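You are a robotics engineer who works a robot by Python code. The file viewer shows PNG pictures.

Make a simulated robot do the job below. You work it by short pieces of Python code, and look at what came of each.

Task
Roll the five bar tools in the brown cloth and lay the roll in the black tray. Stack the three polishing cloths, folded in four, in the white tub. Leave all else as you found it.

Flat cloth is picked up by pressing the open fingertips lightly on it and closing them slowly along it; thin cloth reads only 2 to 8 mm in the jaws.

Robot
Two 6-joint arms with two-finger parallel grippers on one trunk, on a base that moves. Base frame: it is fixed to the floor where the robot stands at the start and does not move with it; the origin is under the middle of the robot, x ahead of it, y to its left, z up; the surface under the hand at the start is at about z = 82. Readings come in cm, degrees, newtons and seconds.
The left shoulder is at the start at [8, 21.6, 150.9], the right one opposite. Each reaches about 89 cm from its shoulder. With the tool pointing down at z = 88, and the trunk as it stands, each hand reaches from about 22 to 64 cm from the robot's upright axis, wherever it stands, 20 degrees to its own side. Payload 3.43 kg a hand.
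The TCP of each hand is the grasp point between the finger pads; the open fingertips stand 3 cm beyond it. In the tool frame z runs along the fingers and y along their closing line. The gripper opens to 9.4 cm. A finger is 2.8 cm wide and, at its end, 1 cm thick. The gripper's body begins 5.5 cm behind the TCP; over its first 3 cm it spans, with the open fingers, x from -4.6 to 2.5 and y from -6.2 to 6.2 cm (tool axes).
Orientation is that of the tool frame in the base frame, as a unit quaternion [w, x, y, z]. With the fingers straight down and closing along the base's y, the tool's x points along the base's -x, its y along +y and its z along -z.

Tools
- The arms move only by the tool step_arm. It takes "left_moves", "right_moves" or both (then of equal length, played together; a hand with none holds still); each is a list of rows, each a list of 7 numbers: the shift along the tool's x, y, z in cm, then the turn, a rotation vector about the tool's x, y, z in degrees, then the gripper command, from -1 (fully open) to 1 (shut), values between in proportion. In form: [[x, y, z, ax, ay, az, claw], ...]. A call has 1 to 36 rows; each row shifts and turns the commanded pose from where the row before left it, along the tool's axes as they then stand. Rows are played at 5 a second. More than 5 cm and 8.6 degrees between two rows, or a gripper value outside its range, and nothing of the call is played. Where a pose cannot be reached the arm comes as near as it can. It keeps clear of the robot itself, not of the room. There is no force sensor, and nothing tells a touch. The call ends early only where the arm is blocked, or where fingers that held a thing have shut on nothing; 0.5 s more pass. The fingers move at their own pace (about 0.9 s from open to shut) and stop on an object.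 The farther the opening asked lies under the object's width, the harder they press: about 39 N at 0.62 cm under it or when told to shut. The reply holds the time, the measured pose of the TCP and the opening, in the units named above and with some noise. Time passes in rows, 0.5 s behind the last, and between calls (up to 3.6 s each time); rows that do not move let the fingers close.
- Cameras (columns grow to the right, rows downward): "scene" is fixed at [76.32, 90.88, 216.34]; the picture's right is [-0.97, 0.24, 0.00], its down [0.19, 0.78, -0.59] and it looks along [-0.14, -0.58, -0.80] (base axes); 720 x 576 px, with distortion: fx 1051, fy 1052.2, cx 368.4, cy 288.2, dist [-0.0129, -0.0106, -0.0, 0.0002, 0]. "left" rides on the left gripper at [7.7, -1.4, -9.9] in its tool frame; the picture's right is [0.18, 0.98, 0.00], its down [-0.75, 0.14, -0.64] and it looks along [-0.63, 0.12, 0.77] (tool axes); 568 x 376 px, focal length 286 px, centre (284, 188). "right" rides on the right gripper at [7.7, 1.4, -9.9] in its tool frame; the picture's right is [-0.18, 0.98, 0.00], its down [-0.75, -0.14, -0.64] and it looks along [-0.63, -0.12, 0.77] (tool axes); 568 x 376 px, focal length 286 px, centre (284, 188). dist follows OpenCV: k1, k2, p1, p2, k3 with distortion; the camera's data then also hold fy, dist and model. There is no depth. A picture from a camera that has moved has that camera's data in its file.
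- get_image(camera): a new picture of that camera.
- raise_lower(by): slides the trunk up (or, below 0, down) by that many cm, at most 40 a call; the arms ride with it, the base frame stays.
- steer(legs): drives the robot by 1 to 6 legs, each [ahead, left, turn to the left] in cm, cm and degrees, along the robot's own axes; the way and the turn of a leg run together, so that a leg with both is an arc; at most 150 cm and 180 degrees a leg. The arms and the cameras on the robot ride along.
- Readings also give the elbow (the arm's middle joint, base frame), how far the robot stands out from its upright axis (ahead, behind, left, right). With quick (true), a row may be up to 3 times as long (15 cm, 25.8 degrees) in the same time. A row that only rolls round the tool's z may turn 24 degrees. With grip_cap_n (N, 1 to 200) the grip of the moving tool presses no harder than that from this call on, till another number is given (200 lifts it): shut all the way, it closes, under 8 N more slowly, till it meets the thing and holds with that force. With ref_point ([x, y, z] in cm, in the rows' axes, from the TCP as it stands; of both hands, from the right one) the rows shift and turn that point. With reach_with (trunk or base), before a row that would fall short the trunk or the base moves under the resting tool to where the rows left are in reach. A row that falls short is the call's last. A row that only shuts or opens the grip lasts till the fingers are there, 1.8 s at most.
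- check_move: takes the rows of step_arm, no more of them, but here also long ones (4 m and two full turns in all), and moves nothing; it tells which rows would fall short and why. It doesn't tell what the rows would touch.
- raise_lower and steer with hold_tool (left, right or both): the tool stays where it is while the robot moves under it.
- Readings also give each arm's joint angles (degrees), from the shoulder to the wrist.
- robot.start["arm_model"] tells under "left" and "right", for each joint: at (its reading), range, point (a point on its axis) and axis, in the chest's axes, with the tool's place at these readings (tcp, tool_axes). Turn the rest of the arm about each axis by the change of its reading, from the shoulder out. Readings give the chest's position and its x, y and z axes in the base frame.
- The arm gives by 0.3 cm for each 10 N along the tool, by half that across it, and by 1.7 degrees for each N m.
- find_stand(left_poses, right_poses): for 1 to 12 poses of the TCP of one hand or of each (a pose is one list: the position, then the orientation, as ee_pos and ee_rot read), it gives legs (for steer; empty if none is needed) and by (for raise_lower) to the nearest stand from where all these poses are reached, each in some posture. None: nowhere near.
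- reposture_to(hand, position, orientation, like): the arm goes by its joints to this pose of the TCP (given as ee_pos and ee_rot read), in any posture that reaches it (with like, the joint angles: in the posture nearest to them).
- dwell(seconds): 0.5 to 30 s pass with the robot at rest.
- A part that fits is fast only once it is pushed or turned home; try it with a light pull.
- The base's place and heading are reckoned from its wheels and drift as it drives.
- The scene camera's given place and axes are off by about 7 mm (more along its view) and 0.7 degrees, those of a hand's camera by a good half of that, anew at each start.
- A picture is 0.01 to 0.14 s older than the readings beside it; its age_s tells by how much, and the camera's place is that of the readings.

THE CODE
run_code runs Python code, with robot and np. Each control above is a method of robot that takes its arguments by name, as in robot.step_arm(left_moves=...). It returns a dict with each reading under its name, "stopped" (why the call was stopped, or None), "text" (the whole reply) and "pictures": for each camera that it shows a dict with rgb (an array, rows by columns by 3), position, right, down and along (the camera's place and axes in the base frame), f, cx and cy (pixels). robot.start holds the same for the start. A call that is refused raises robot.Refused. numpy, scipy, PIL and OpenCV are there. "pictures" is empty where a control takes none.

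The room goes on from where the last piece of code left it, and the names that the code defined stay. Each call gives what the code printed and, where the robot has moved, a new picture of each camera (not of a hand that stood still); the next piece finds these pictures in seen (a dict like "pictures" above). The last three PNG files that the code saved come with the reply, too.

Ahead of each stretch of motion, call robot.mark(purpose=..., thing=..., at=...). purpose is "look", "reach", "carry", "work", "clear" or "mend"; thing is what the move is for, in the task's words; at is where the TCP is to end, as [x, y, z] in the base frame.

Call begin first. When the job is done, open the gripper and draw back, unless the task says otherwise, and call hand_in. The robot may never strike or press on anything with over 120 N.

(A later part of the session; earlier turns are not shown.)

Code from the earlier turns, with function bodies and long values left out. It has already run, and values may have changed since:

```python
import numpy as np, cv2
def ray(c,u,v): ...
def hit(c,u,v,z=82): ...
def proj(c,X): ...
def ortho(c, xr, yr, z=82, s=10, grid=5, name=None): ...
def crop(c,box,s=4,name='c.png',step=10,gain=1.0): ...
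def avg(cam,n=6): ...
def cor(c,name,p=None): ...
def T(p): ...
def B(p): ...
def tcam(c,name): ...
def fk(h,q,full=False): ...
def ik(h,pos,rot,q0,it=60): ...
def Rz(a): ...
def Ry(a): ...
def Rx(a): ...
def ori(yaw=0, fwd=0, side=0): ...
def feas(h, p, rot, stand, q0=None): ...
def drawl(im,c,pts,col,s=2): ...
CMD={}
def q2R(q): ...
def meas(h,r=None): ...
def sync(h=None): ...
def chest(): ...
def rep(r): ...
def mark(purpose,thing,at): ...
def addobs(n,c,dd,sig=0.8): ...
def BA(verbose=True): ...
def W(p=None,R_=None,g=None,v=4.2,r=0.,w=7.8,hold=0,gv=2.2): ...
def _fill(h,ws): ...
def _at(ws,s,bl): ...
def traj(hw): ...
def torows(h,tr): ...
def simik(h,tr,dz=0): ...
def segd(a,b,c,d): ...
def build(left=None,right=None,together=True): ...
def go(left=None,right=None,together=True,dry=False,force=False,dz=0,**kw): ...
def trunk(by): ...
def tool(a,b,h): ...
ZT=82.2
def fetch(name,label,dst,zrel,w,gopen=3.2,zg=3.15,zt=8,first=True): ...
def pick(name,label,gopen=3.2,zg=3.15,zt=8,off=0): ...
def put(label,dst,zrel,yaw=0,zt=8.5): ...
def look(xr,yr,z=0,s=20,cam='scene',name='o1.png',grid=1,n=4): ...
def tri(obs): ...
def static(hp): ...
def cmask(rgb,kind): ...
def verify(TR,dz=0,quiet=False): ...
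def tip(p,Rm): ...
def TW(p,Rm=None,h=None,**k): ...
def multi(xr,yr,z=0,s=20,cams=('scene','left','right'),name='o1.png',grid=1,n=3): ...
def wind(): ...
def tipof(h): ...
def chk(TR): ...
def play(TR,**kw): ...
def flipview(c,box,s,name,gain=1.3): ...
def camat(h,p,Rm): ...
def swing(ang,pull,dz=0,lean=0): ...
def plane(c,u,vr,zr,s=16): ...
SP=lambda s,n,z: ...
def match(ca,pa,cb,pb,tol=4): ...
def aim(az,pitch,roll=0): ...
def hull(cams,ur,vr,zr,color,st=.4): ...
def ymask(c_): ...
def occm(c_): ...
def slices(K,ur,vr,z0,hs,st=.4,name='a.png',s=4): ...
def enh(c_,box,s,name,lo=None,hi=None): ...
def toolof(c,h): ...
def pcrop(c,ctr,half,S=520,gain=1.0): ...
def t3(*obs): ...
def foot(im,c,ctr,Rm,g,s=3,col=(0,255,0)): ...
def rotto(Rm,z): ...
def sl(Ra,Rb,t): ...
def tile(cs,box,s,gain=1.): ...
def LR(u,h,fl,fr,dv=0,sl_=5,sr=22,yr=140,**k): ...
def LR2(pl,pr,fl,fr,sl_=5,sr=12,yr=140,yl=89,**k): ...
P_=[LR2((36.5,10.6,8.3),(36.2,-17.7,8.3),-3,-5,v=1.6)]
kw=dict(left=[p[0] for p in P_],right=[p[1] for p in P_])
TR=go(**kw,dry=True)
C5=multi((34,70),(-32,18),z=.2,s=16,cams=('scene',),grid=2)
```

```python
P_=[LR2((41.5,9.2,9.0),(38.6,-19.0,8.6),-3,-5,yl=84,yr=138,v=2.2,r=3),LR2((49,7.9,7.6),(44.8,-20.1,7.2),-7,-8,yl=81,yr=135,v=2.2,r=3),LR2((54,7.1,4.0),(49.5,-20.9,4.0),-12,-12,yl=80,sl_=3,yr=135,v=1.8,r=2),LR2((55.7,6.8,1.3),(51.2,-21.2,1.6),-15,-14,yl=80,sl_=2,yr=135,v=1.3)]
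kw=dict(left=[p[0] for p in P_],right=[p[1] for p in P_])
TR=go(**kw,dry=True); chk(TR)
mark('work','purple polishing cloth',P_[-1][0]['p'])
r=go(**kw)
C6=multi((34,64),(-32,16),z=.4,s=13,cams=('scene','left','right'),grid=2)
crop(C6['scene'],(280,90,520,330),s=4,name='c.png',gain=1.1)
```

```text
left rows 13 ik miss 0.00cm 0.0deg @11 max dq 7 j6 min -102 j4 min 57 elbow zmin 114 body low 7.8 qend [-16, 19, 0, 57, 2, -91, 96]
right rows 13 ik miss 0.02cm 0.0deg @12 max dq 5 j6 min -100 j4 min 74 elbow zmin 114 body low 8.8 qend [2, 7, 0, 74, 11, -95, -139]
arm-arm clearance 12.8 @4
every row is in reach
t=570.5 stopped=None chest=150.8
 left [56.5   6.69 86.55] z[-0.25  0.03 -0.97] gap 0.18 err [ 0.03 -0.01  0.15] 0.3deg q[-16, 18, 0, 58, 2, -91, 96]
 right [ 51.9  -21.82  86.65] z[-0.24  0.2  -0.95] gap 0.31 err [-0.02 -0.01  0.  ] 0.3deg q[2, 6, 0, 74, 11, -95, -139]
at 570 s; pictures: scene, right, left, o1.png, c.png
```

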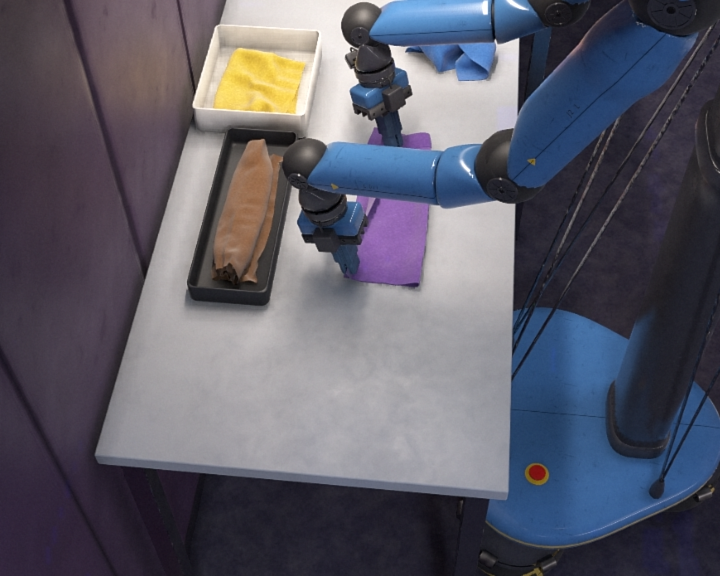

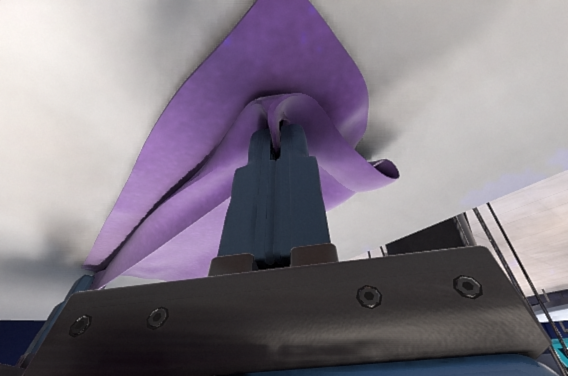

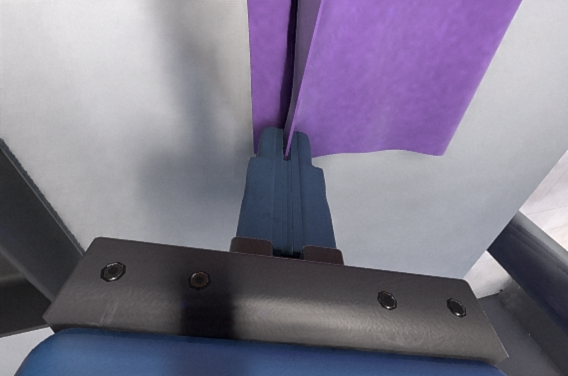

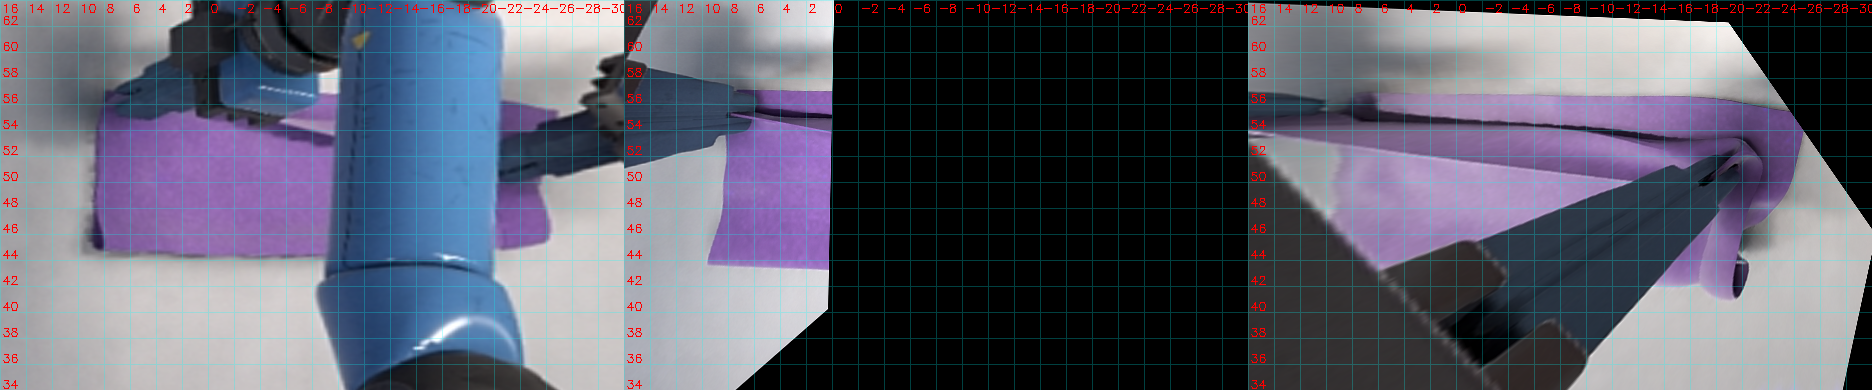

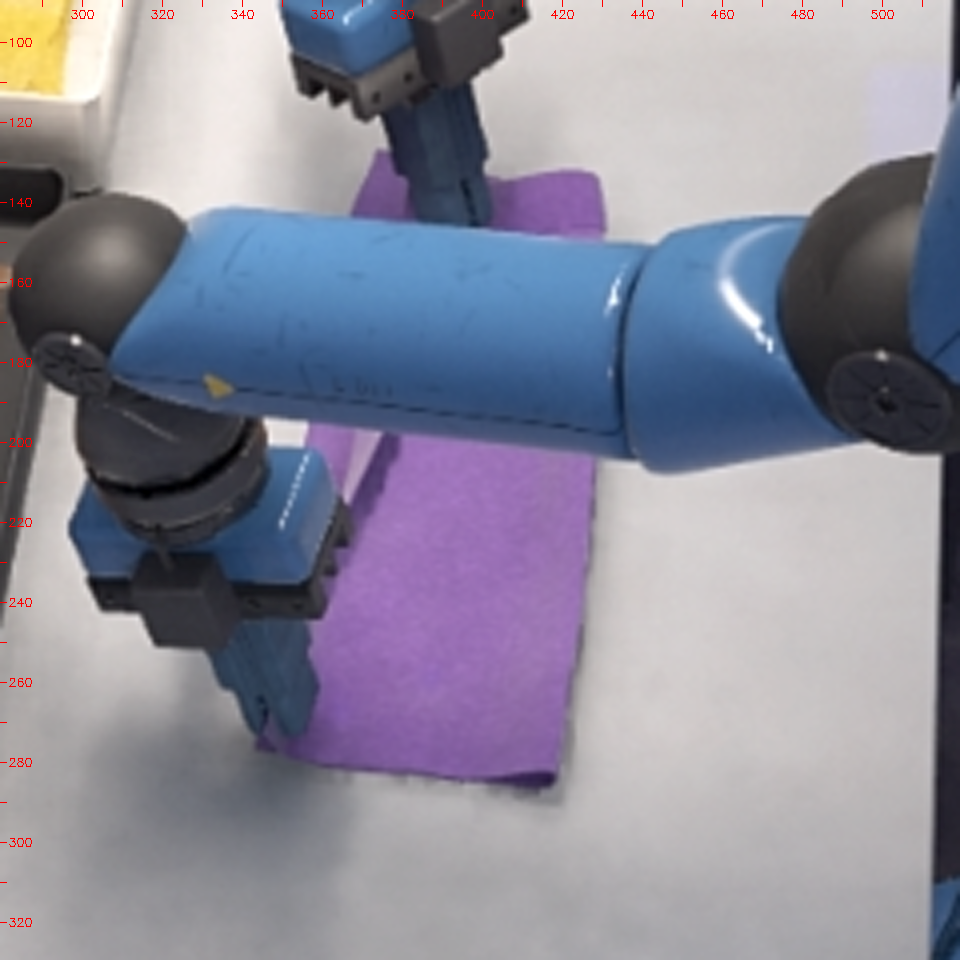

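```python
P_=[LR2((55.3,6.5,1.7),(53.5,-21.6,3.0),-16,-20,yl=85,sl_=2,yr=128,sr=15,v=1.2,r=1),LR2((55.0,6.3,1.2),(55.2,-22.0,1.7),-17,-25,yl=88,sl_=2,yr=120,sr=18,v=1.2)]
kw=dict(left=[p[0] for p in P_],right=[p[1] for p in P_])
TR=go(**kw,dry=True); chk(TR)
mark('work','purple polishing cloth',P_[-1][1]['p'])
r=go(**kw)
C6=multi((38,62),(-30,14),z=.4,s=14,cams=('scene','left','right'),grid=2)
crop(C6['right'],(60,0,460,300),s=3,name='d.png',gain=1.1)
```

```text
left rows 6 ik miss 0.00cm 0.0deg @0 max dq 2 j6 min -92 j4 min 56 elbow zmin 118 body low 7.4 qend [-16, 19, 0, 56, 3, -92, 105]
right rows 6 ik miss 0.00cm 0.0deg @4 max dq 9 j6 min -99 j4 min 43 elbow zmin 115 body low 6.6 qend [5, 25, 0, 43, 14, -95, -131]
arm-arm clearance 13.5 @0
every row is in reach
t=572.2 stopped=None chest=150.8
 left [55.82  6.2  86.43] z[-0.29  0.03 -0.96] gap 0.18 err [-0.05  0.    0.16] 0.4deg q[-16, 19, 0, 57, 3, -92, 105]
 right [ 56.4  -22.82  86.5 ] z[-0.42  0.28 -0.86] gap 0.31 err [-0.06  0.02  0.01] 0.1deg q[4, 25, 0, 43, 14, -95, -131]
at 572 s; pictures: scene, right, left, o1.png, d.png
```

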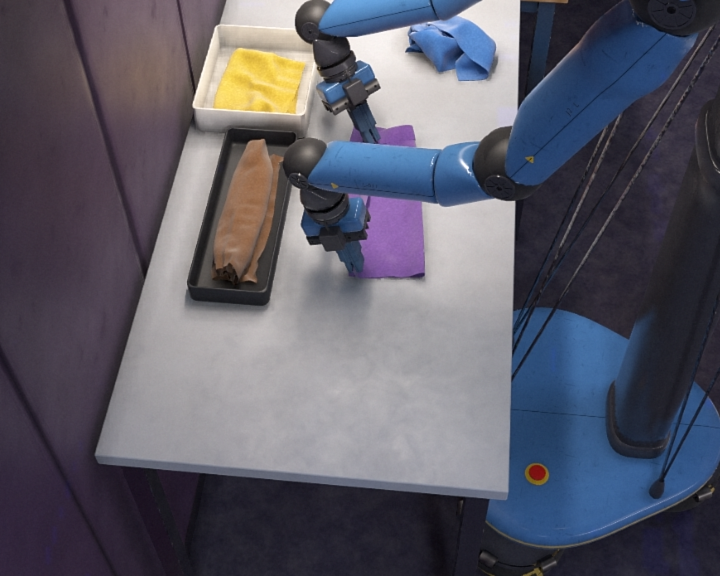

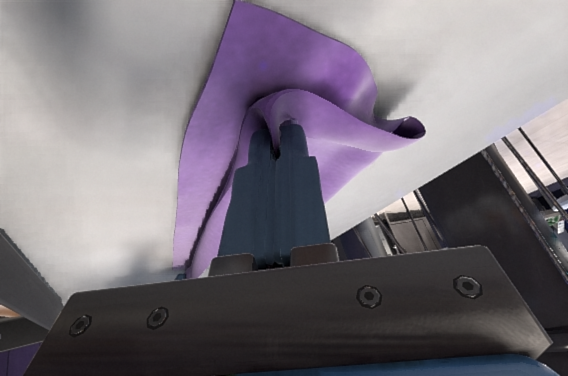

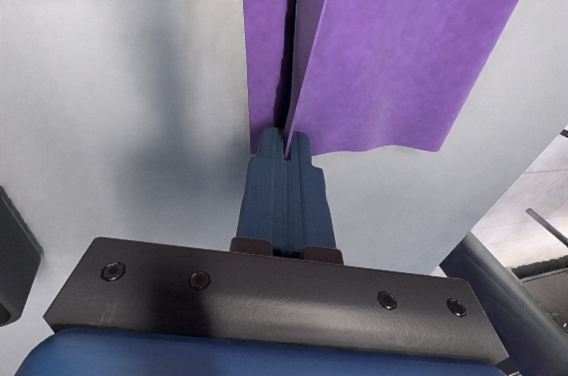

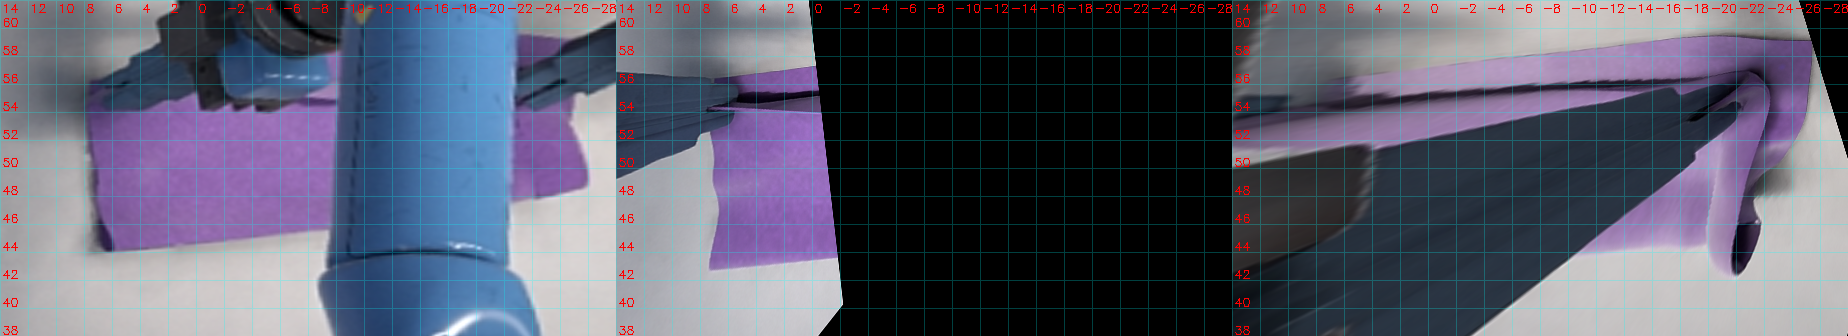

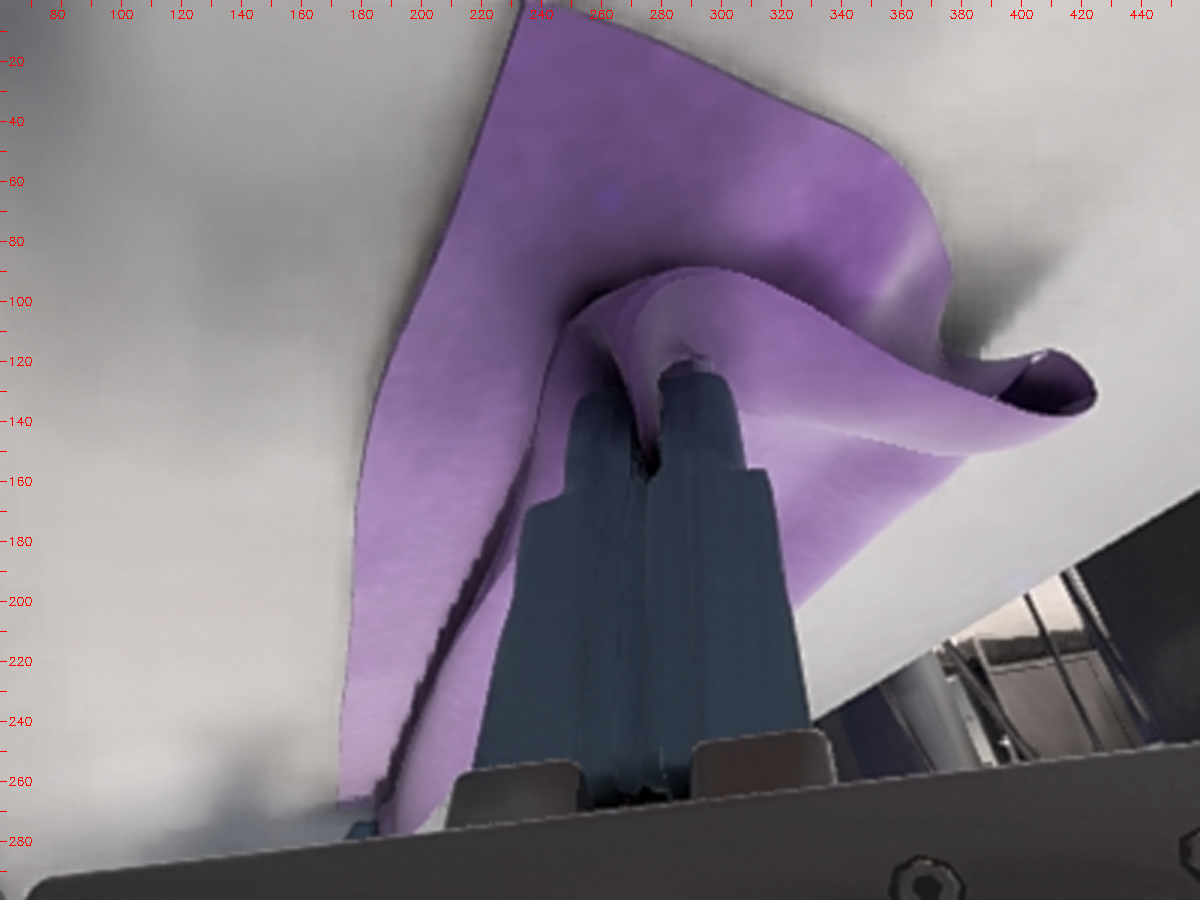

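```python
RLc,RRc=CMD['left'][1],CMD['right'][1]
kw=dict(left=[TW((55.2,6.3,ZT+1.4),RLc,g=2.4,gv=1.2,hold=1),TW((58,6.6,ZT+3.4),RLc,v=1.5,r=1.5),TW((55,10,ZT+11),ori(60,-3,0),g=3.9,v=2.5)],
        right=[TW((55.4,-22.2,ZT+2.0),RRc,g=3.6,gv=1.6,hold=1),TW((57.2,-24.2,ZT+4.4),RRc,v=1.5,r=1.5),TW((55,-27,ZT+11),ori(92,-3,2),g=3.9,v=2.5)])
mark('clear','purple polishing cloth',kw['left'][-1]['p'])
r=go(**kw)
C7=multi((38,66),(-32,14),z=.4,s=14,cams=('scene','left','right'),grid=2)
crop(C7['right'],(100,0,500,260),s=3,name='d.png',gain=1.1)
```

```text
t=575.5 stopped=None chest=150.8
 left [55.06  9.97 96.31] z[-0.05  0.01 -1.  ] gap 3.93 err [-0.1  -0.03  0.11] 0.5deg q[-13, 4, 0, 96, 0, -103, 73]
 right [ 55.1  -27.11  96.23] z[-0.05  0.03 -1.  ] gap 3.93 err [-0.06 -0.    0.04] 0.3deg q[4, 3, 0, 97, 2, -103, -97]
at 575 s; pictures: scene, right, left, o1.png, d.png
```

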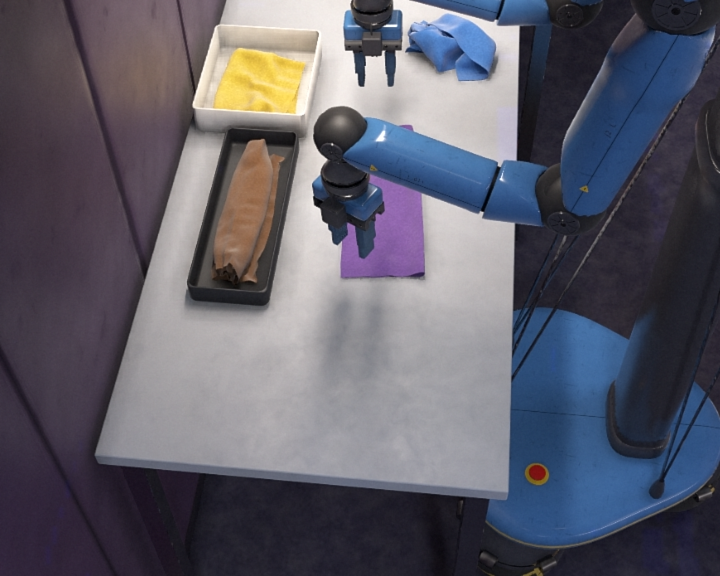

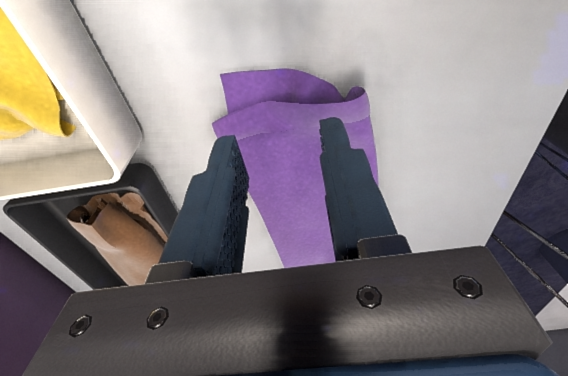

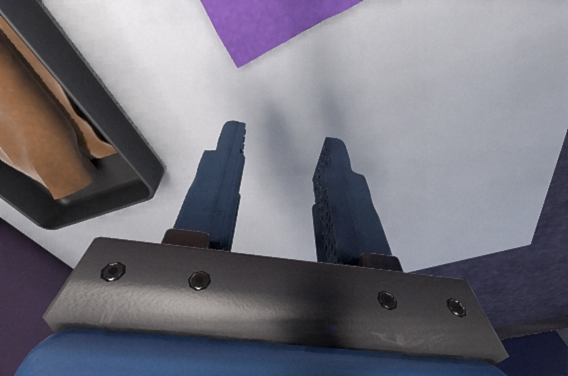

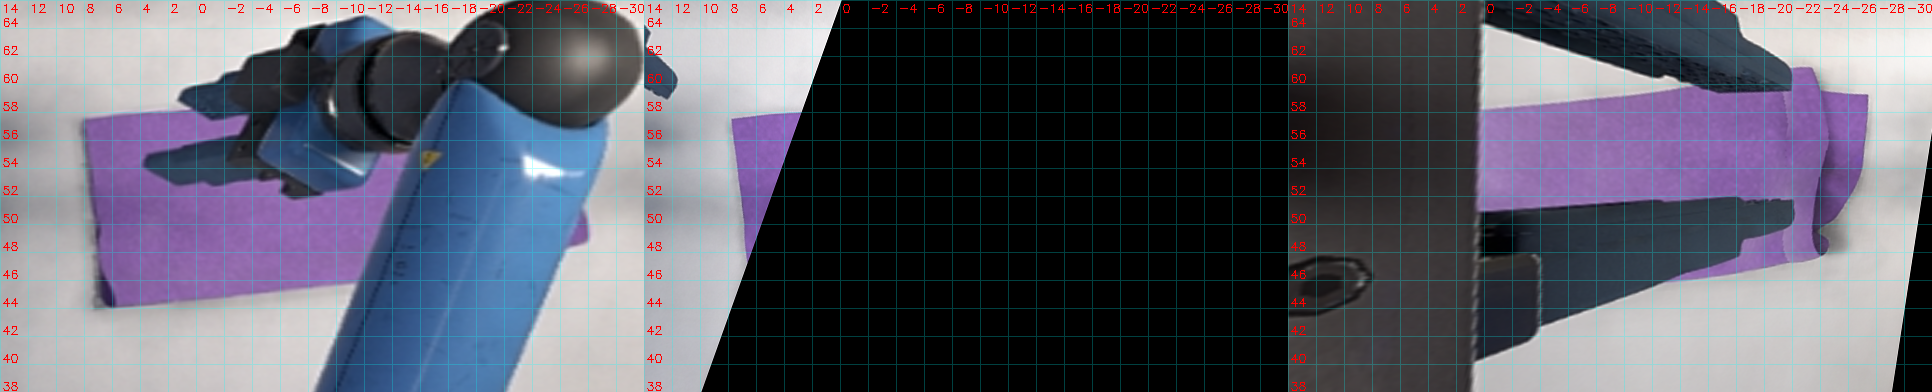

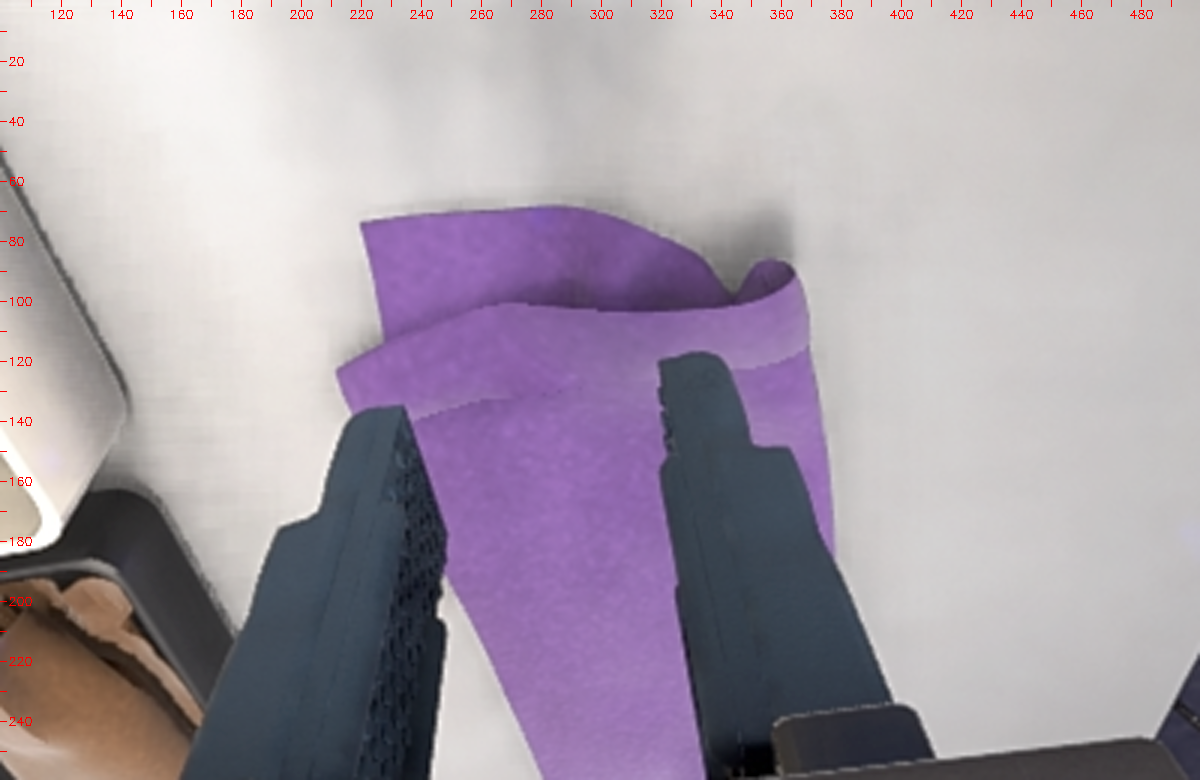

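```python
RLp=ori(5.5,0,-2.6); RRs=ori(95,0,0)
mark('reach','purple polishing cloth',tip((50.8,4.8,ZT+4),RLp))
r=go(left=[TW((50.8,4.8,ZT+4),RLp,g=3.9,v=2.5)],right=[TW((53.8,-18.6,ZT+4),RRs,g=4.8,v=2.5)])
C8=multi((40,64),(-32,14),z=.4,s=14,cams=('scene','left','right'),grid=2)
crop(C8['right'],(100,0,500,260),s=3,name='d.png',gain=1.1)
crop(C8['left'],(100,0,500,260),s=3,name='a.png',gain=1.2)
```

```text
t=577.5 stopped=None chest=150.8
 left [50.77  4.91 89.27] z[ 0.   -0.05 -1.  ] gap 3.93 err [-0.03 -0.03  0.07] 0.4deg q[-21, -1, 0, 90, 2, -87, 27]
 right [ 53.76 -18.63  89.21] z[ 0. -0. -1.] gap 4.73 err [-0.04 -0.03  0.01] 0.3deg q[-10, 1, 0, 87, 0, -88, -85]
at 577 s; pictures: scene, right, left, o1.png, d.png, a.png
```

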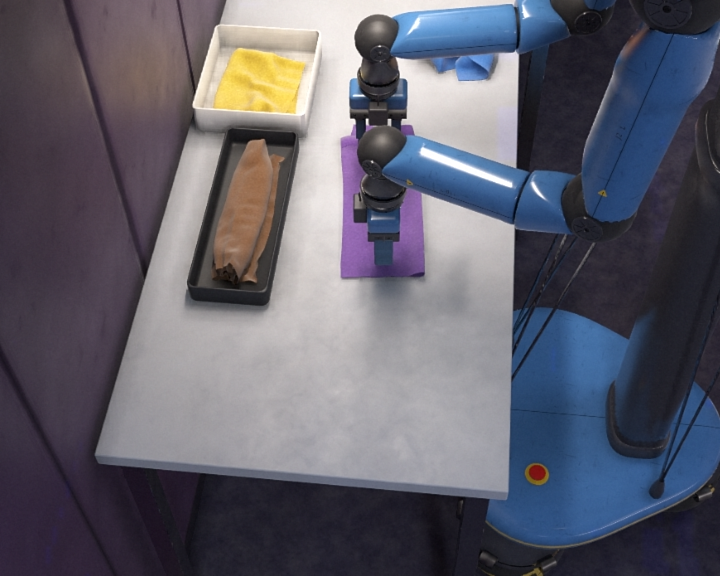

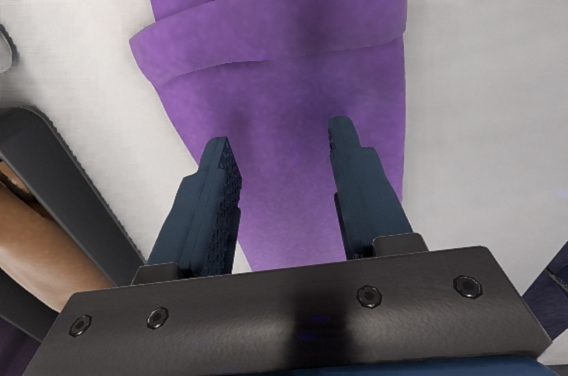

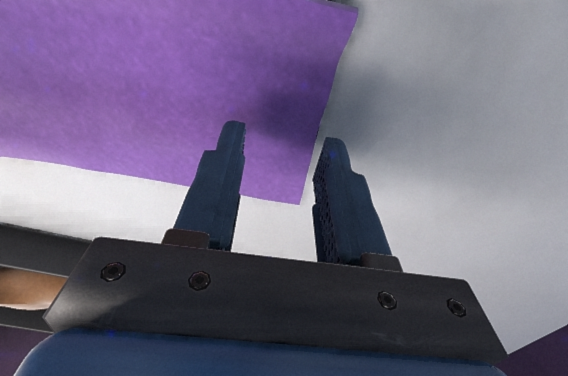

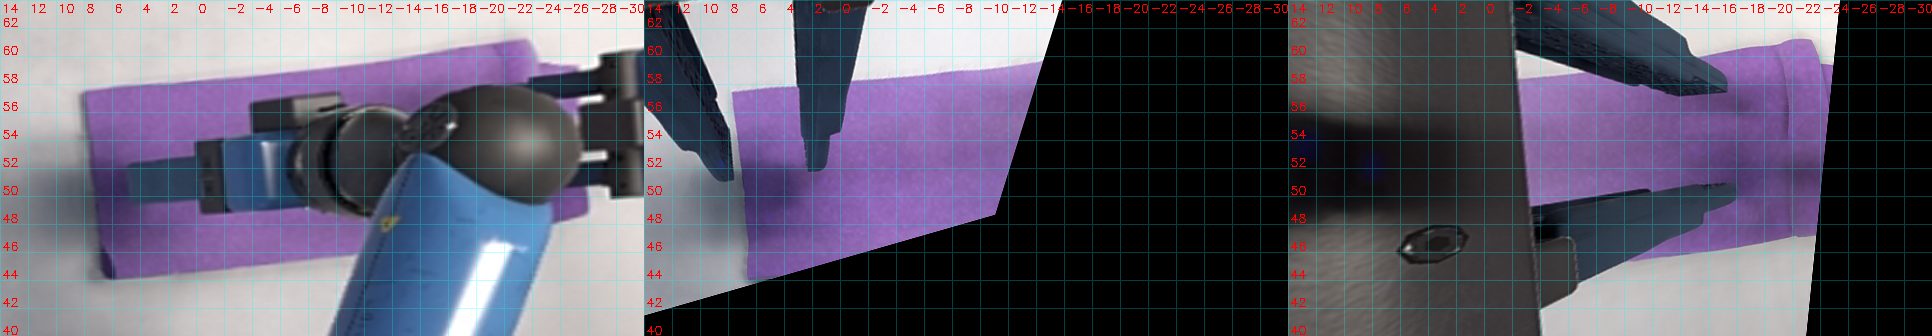

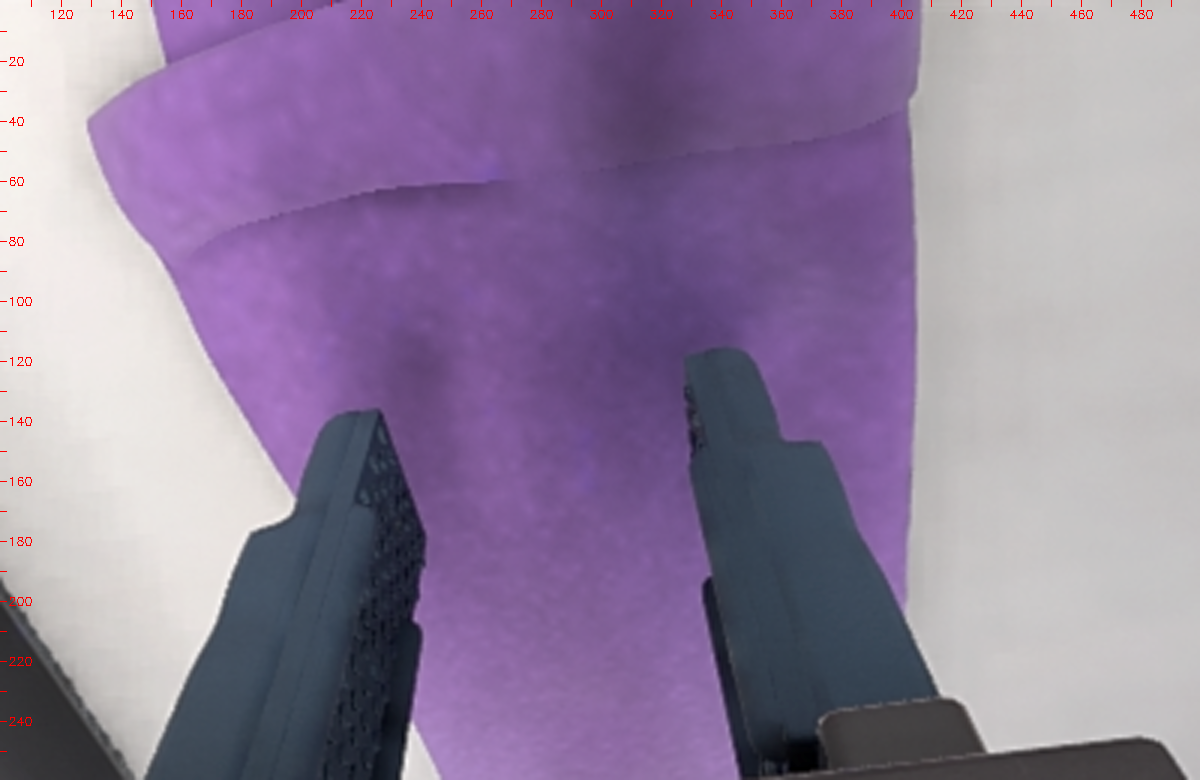

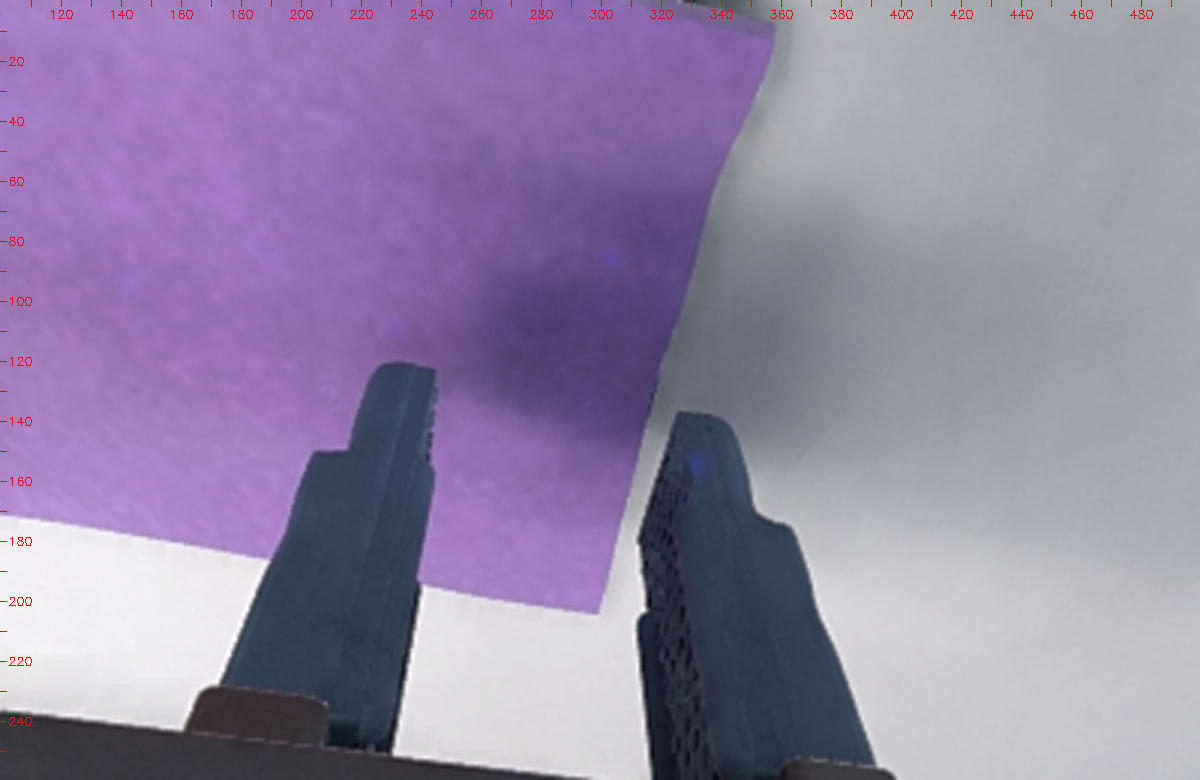

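```python
a,b=C7['right'],C8['right']
t3((a,(212,123)),(b,(129,40)),(C8['scene'],(342,137)))
t3((a,(212,123)),(b,(129,40)))
t3((a,(368,117)),(b,(404,34)))
t3((a,(227.5,113)),(b,(155,21)))
for p in((250,136),(270,132),(290,130)):
    for q in((190,72),(220,64),(265,60)):
        x,res=tri([(a,p),(b,q)]); e=np.abs(res).max()
        if e<4: print(p,q,(x-[0,0,ZT]).round(1),round(e,1))
crop(C8['scene'],(325,110,430,170),s=9,name='c.png',gain=1.1)
crop(C7['right'],(190,50,400,160),s=5,name='d.png',gain=1.1)
```

```text
[ 60.98 -23.47   0.72] [[1.0, 0.6], [-0.8, -1.7], [-0.4, 0.0]]
[ 61.19 -23.33   0.31] [[-0.1, 0.1], [0.1, -0.1]]
[ 47.92 -22.73   2.47] [[1.0, 0.2], [-1.8, -0.2]]
[ 59.58 -24.     0.21] [[0.2, -0.2], [-0.3, 0.3]]
(250, 136) (190, 72) [ 58.2 -21.7   0.9] 2.0
(270, 132) (220, 64) [ 56.4 -22.1   1.5] 2.8
(290, 130) (265, 60) [ 54.4 -21.8   0.8] 1.6
at 577 s; pictures: c.png, d.png
```

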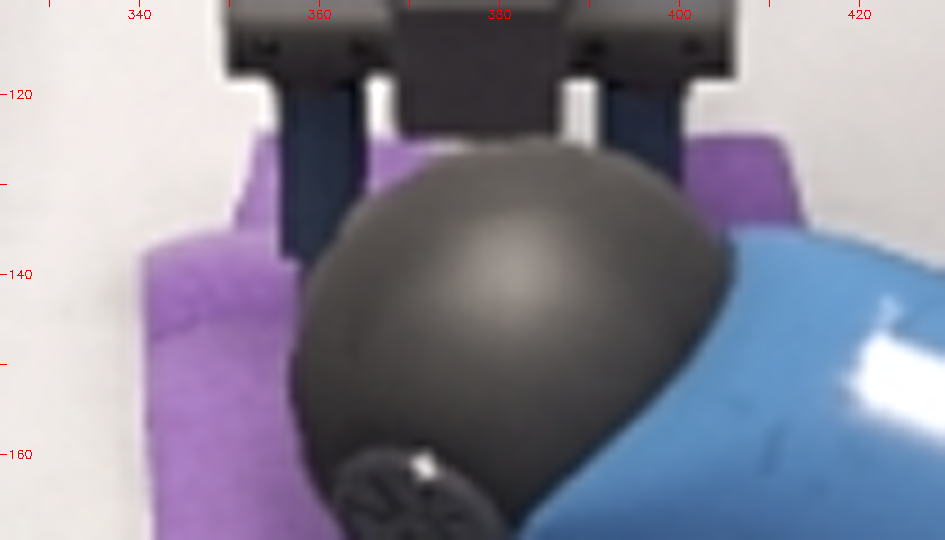

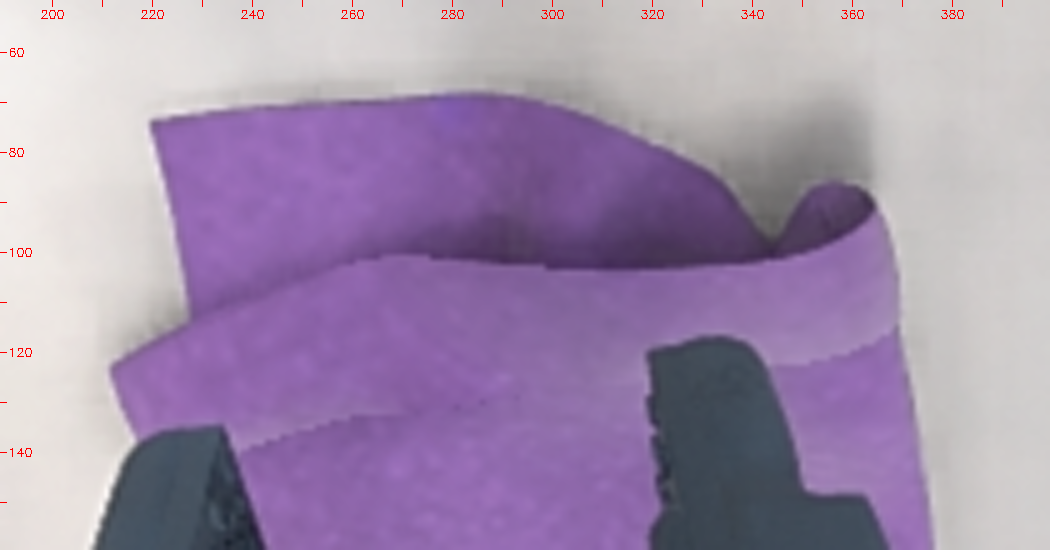

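```python
d_=np.array([-np.sin(np.radians(5.5)),np.cos(np.radians(5.5)),0])
p0=np.array([50.8,4.65,ZT-.02]); p1=p0-1.7*d_
mark('reach','purple polishing cloth',tip(p1,RLp))
r=go(left=[TW(p0+[0,0,1],RLp,v=1.5),TW(p0,RLp,v=.6,hold=1),TW(p1,RLp,g=0,gv=.65,hold=2)])
mark('work','purple polishing cloth',tip((54.7,-28.3,ZT+.6),RRs))
r=go(right=[TW((53.9,-19.3,ZT+.62),RRs,v=1.4,r=.5),TW((54.6,-27.8,ZT+.58),RRs,v=1.2,r=.5),TW((54.7,-29,ZT+4.5),RRs,v=1.6,r=1),TW((54.5,-28.5,ZT+9),RRs,v=2)])
C8=multi((40,64),(-32,14),z=.4,s=14,cams=('scene','left','right'),grid=2)
crop(C8['right'],(100,0,500,260),s=3,name='d.png',gain=1.1)
crop(C8['left'],(100,0,500,260),s=3,name='a.png',gain=1.2)
```

```text
t=580.8 stopped=None chest=150.8
 left [50.95  3.09 85.38] z[ 0.   -0.04 -1.  ] gap 0.00 err [-0.02 -0.    0.2 ] 0.2deg q[-24, 1, 0, 79, 2, -80, 29]
 right [ 53.76 -18.64  89.17] z[ 0.  0. -1.] gap 4.73 err [-0.04 -0.04 -0.03] 0.2deg q[-10, 1, 0, 87, 0, -88, -85]
t=584.5 stopped=None chest=150.8
 left [50.95  3.07 85.36] z[ 0.   -0.04 -1.  ] gap 0.00 err [-0.01 -0.02  0.18] 0.3deg q[-24, 1, 0, 79, 2, -80, 29]
 right [ 54.43 -28.6   94.18] z[ 0.  0. -1.] gap 4.73 err [-0.07 -0.1  -0.02] 0.2deg q[6, 1, 0, 96, 0, -97, -101]
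at 584 s; pictures: scene, right, left, o1.png, d.png, a.png
```

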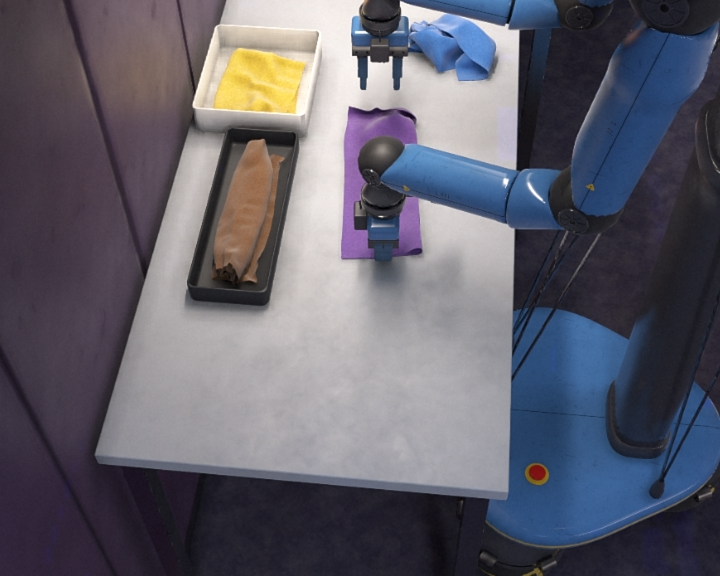

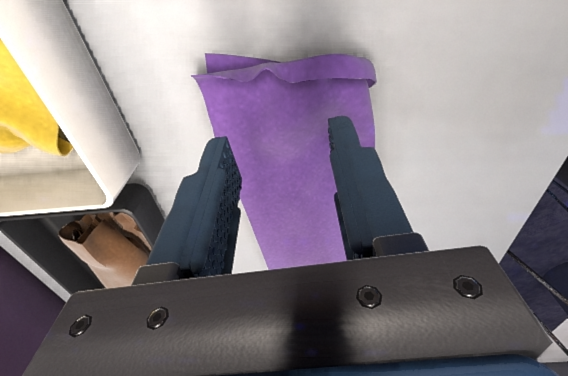

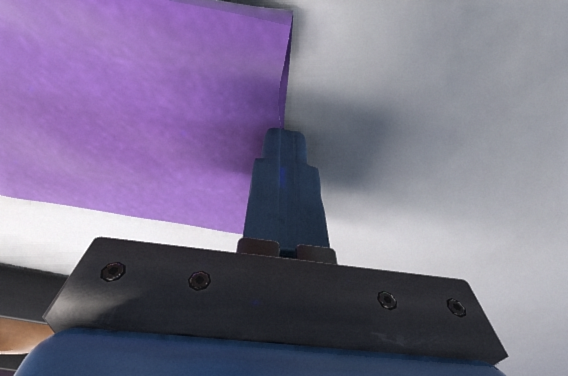

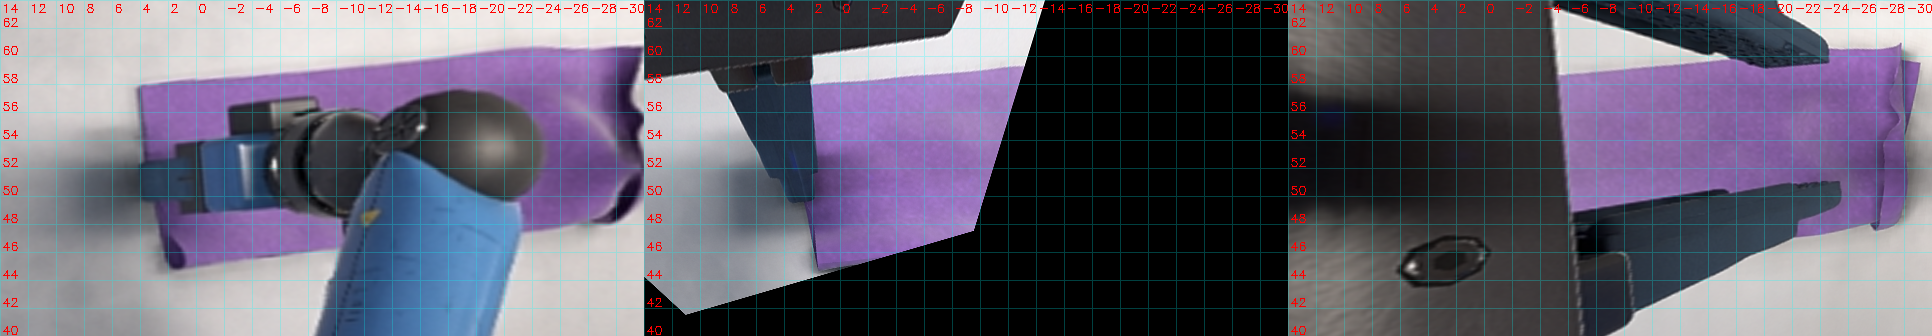

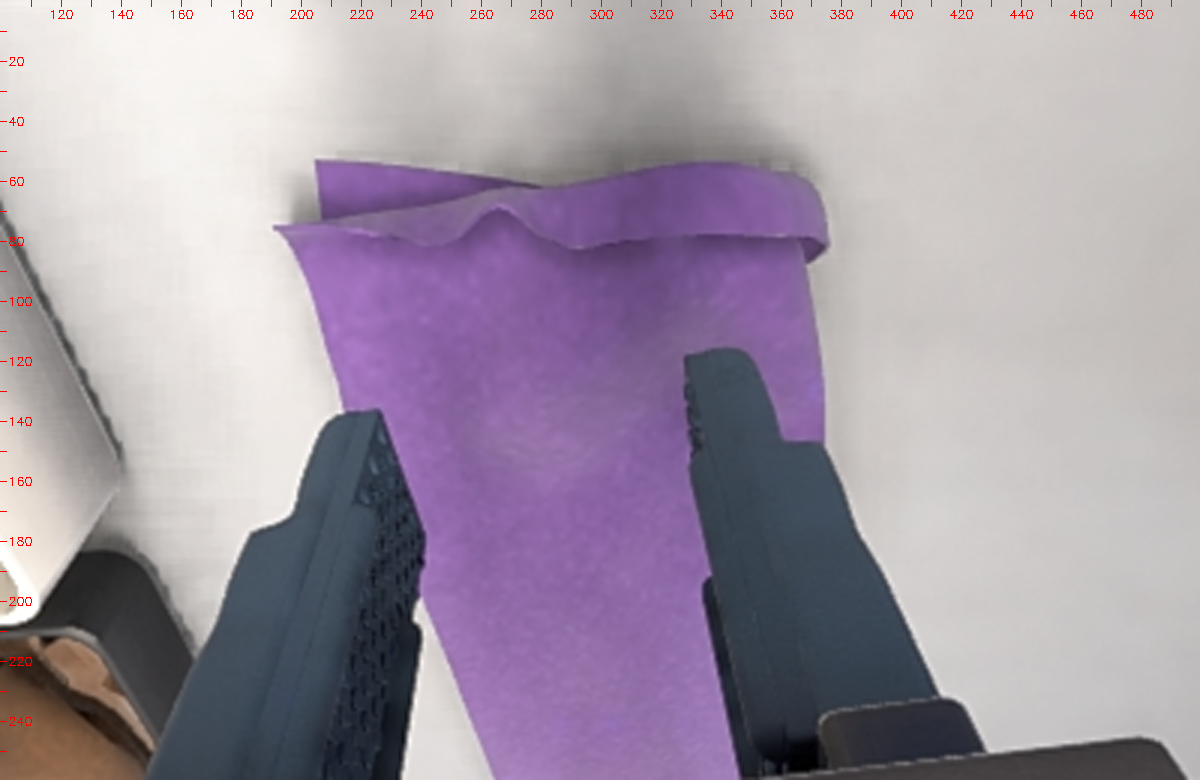

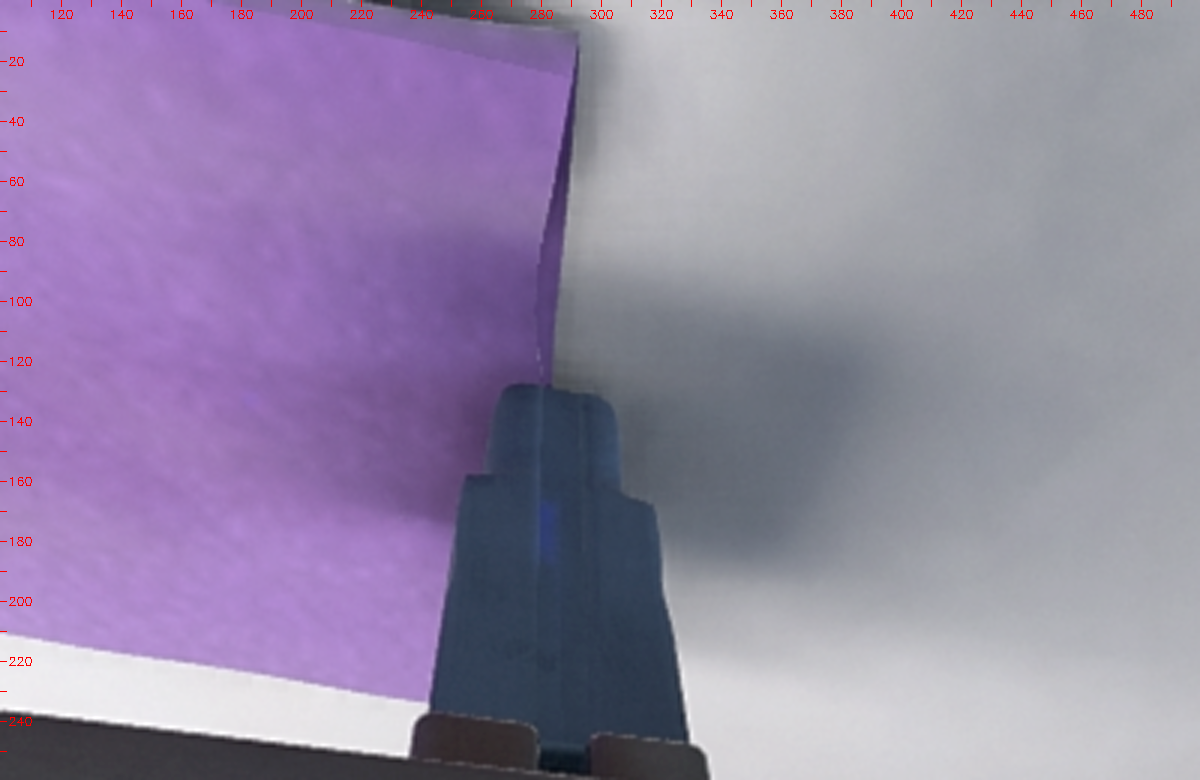

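```python
RLp=ori(6,0,0)
p0=np.array([51.2,0.55,ZT-.15]); p1=p0-1.2*d_
mark('mend','purple polishing cloth',tip(p1,RLp))
r=go(left=[TW((51,2.6,ZT+1.6),sl(CMD['left'][1],RLp,.5),v=1.2,r=.7),TW(p0+[0,0,1.6],RLp,g=3.9,v=1.2,gv=1.4,hold=1),TW(p0,RLp,v=.6,hold=1)])
c=tcam(avg('left',3),'left'); crop(c,(160,0,420,260),s=3,name='a.png',gain=1.3)
```

```text
t=586.7 stopped=None chest=150.8
 left [51.16  0.53 85.33] z[ 0.  0. -1.] gap 3.90 err [-0.04 -0.02  0.28] 0.1deg q[-29, 4, 0, 76, 0, -80, 35]
 right [ 54.41 -28.61  94.19] z[ 0.  0. -1.] gap 4.73 err [-0.09 -0.11 -0.01] 0.2deg q[6, 1, 0, 96, 0, -97, -101]
at 587 s; pictures: scene, left, a.png
```

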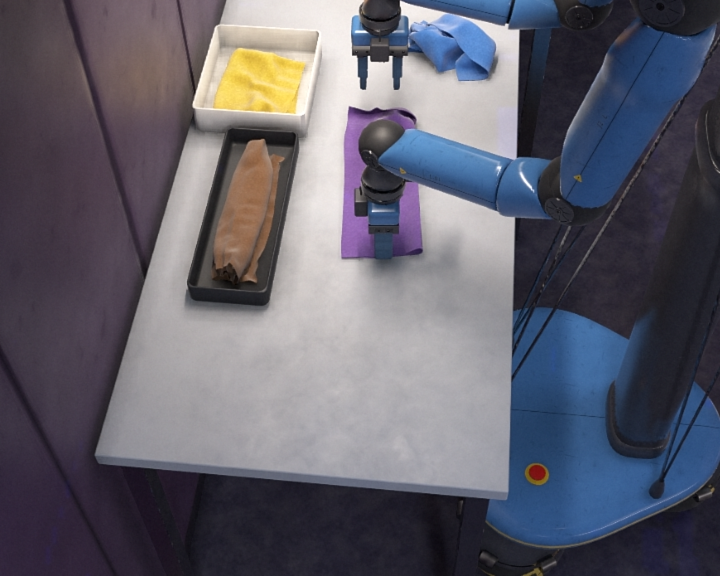

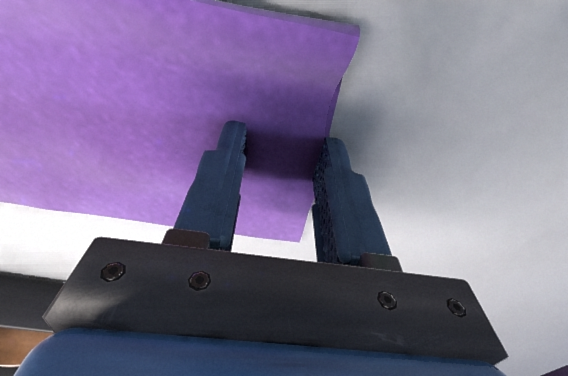

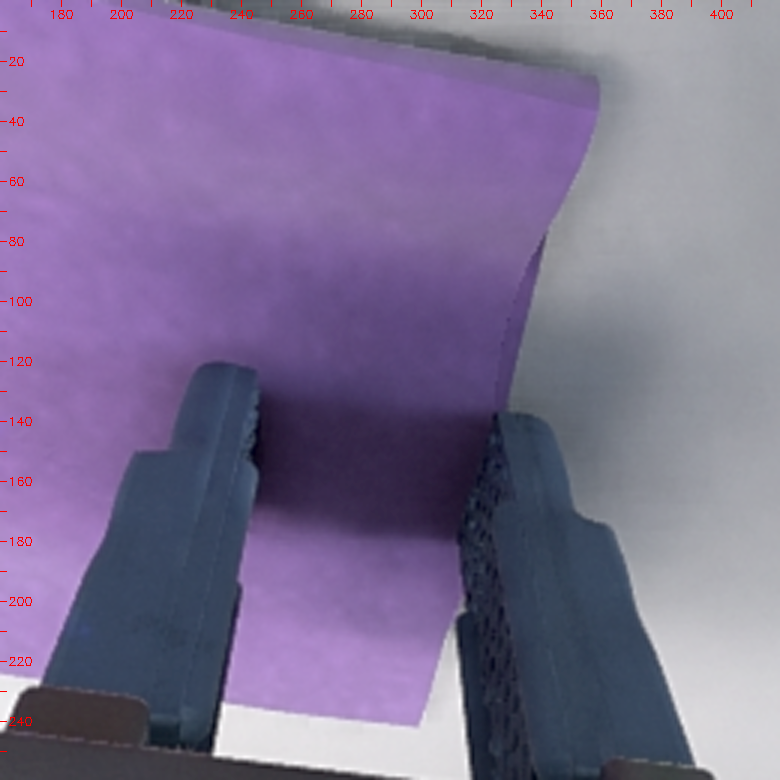

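```python
r=go(left=[TW(p1,RLp,g=0,gv=.65,hold=2)])
c=tcam(avg('left',3),'left'); crop(c,(160,0,420,260),s=3,name='a.png',gain=1.3)
```

```text
t=588.6 stopped=None chest=150.8
 left [51.32 -0.72 85.35] z[ 0.01  0.   -1.  ] gap 0.00 err [ 0.01 -0.07  0.3 ] 0.5deg q[-30, 6, 0, 74, 0, -80, 37]
 right [ 54.41 -28.57  94.17] z[ 0.  0. -1.] gap 4.73 err [-0.09 -0.07 -0.03] 0.2deg q[6, 1, 0, 96, 0, -97, -101]
at 589 s; pictures: scene, left, a.png
```

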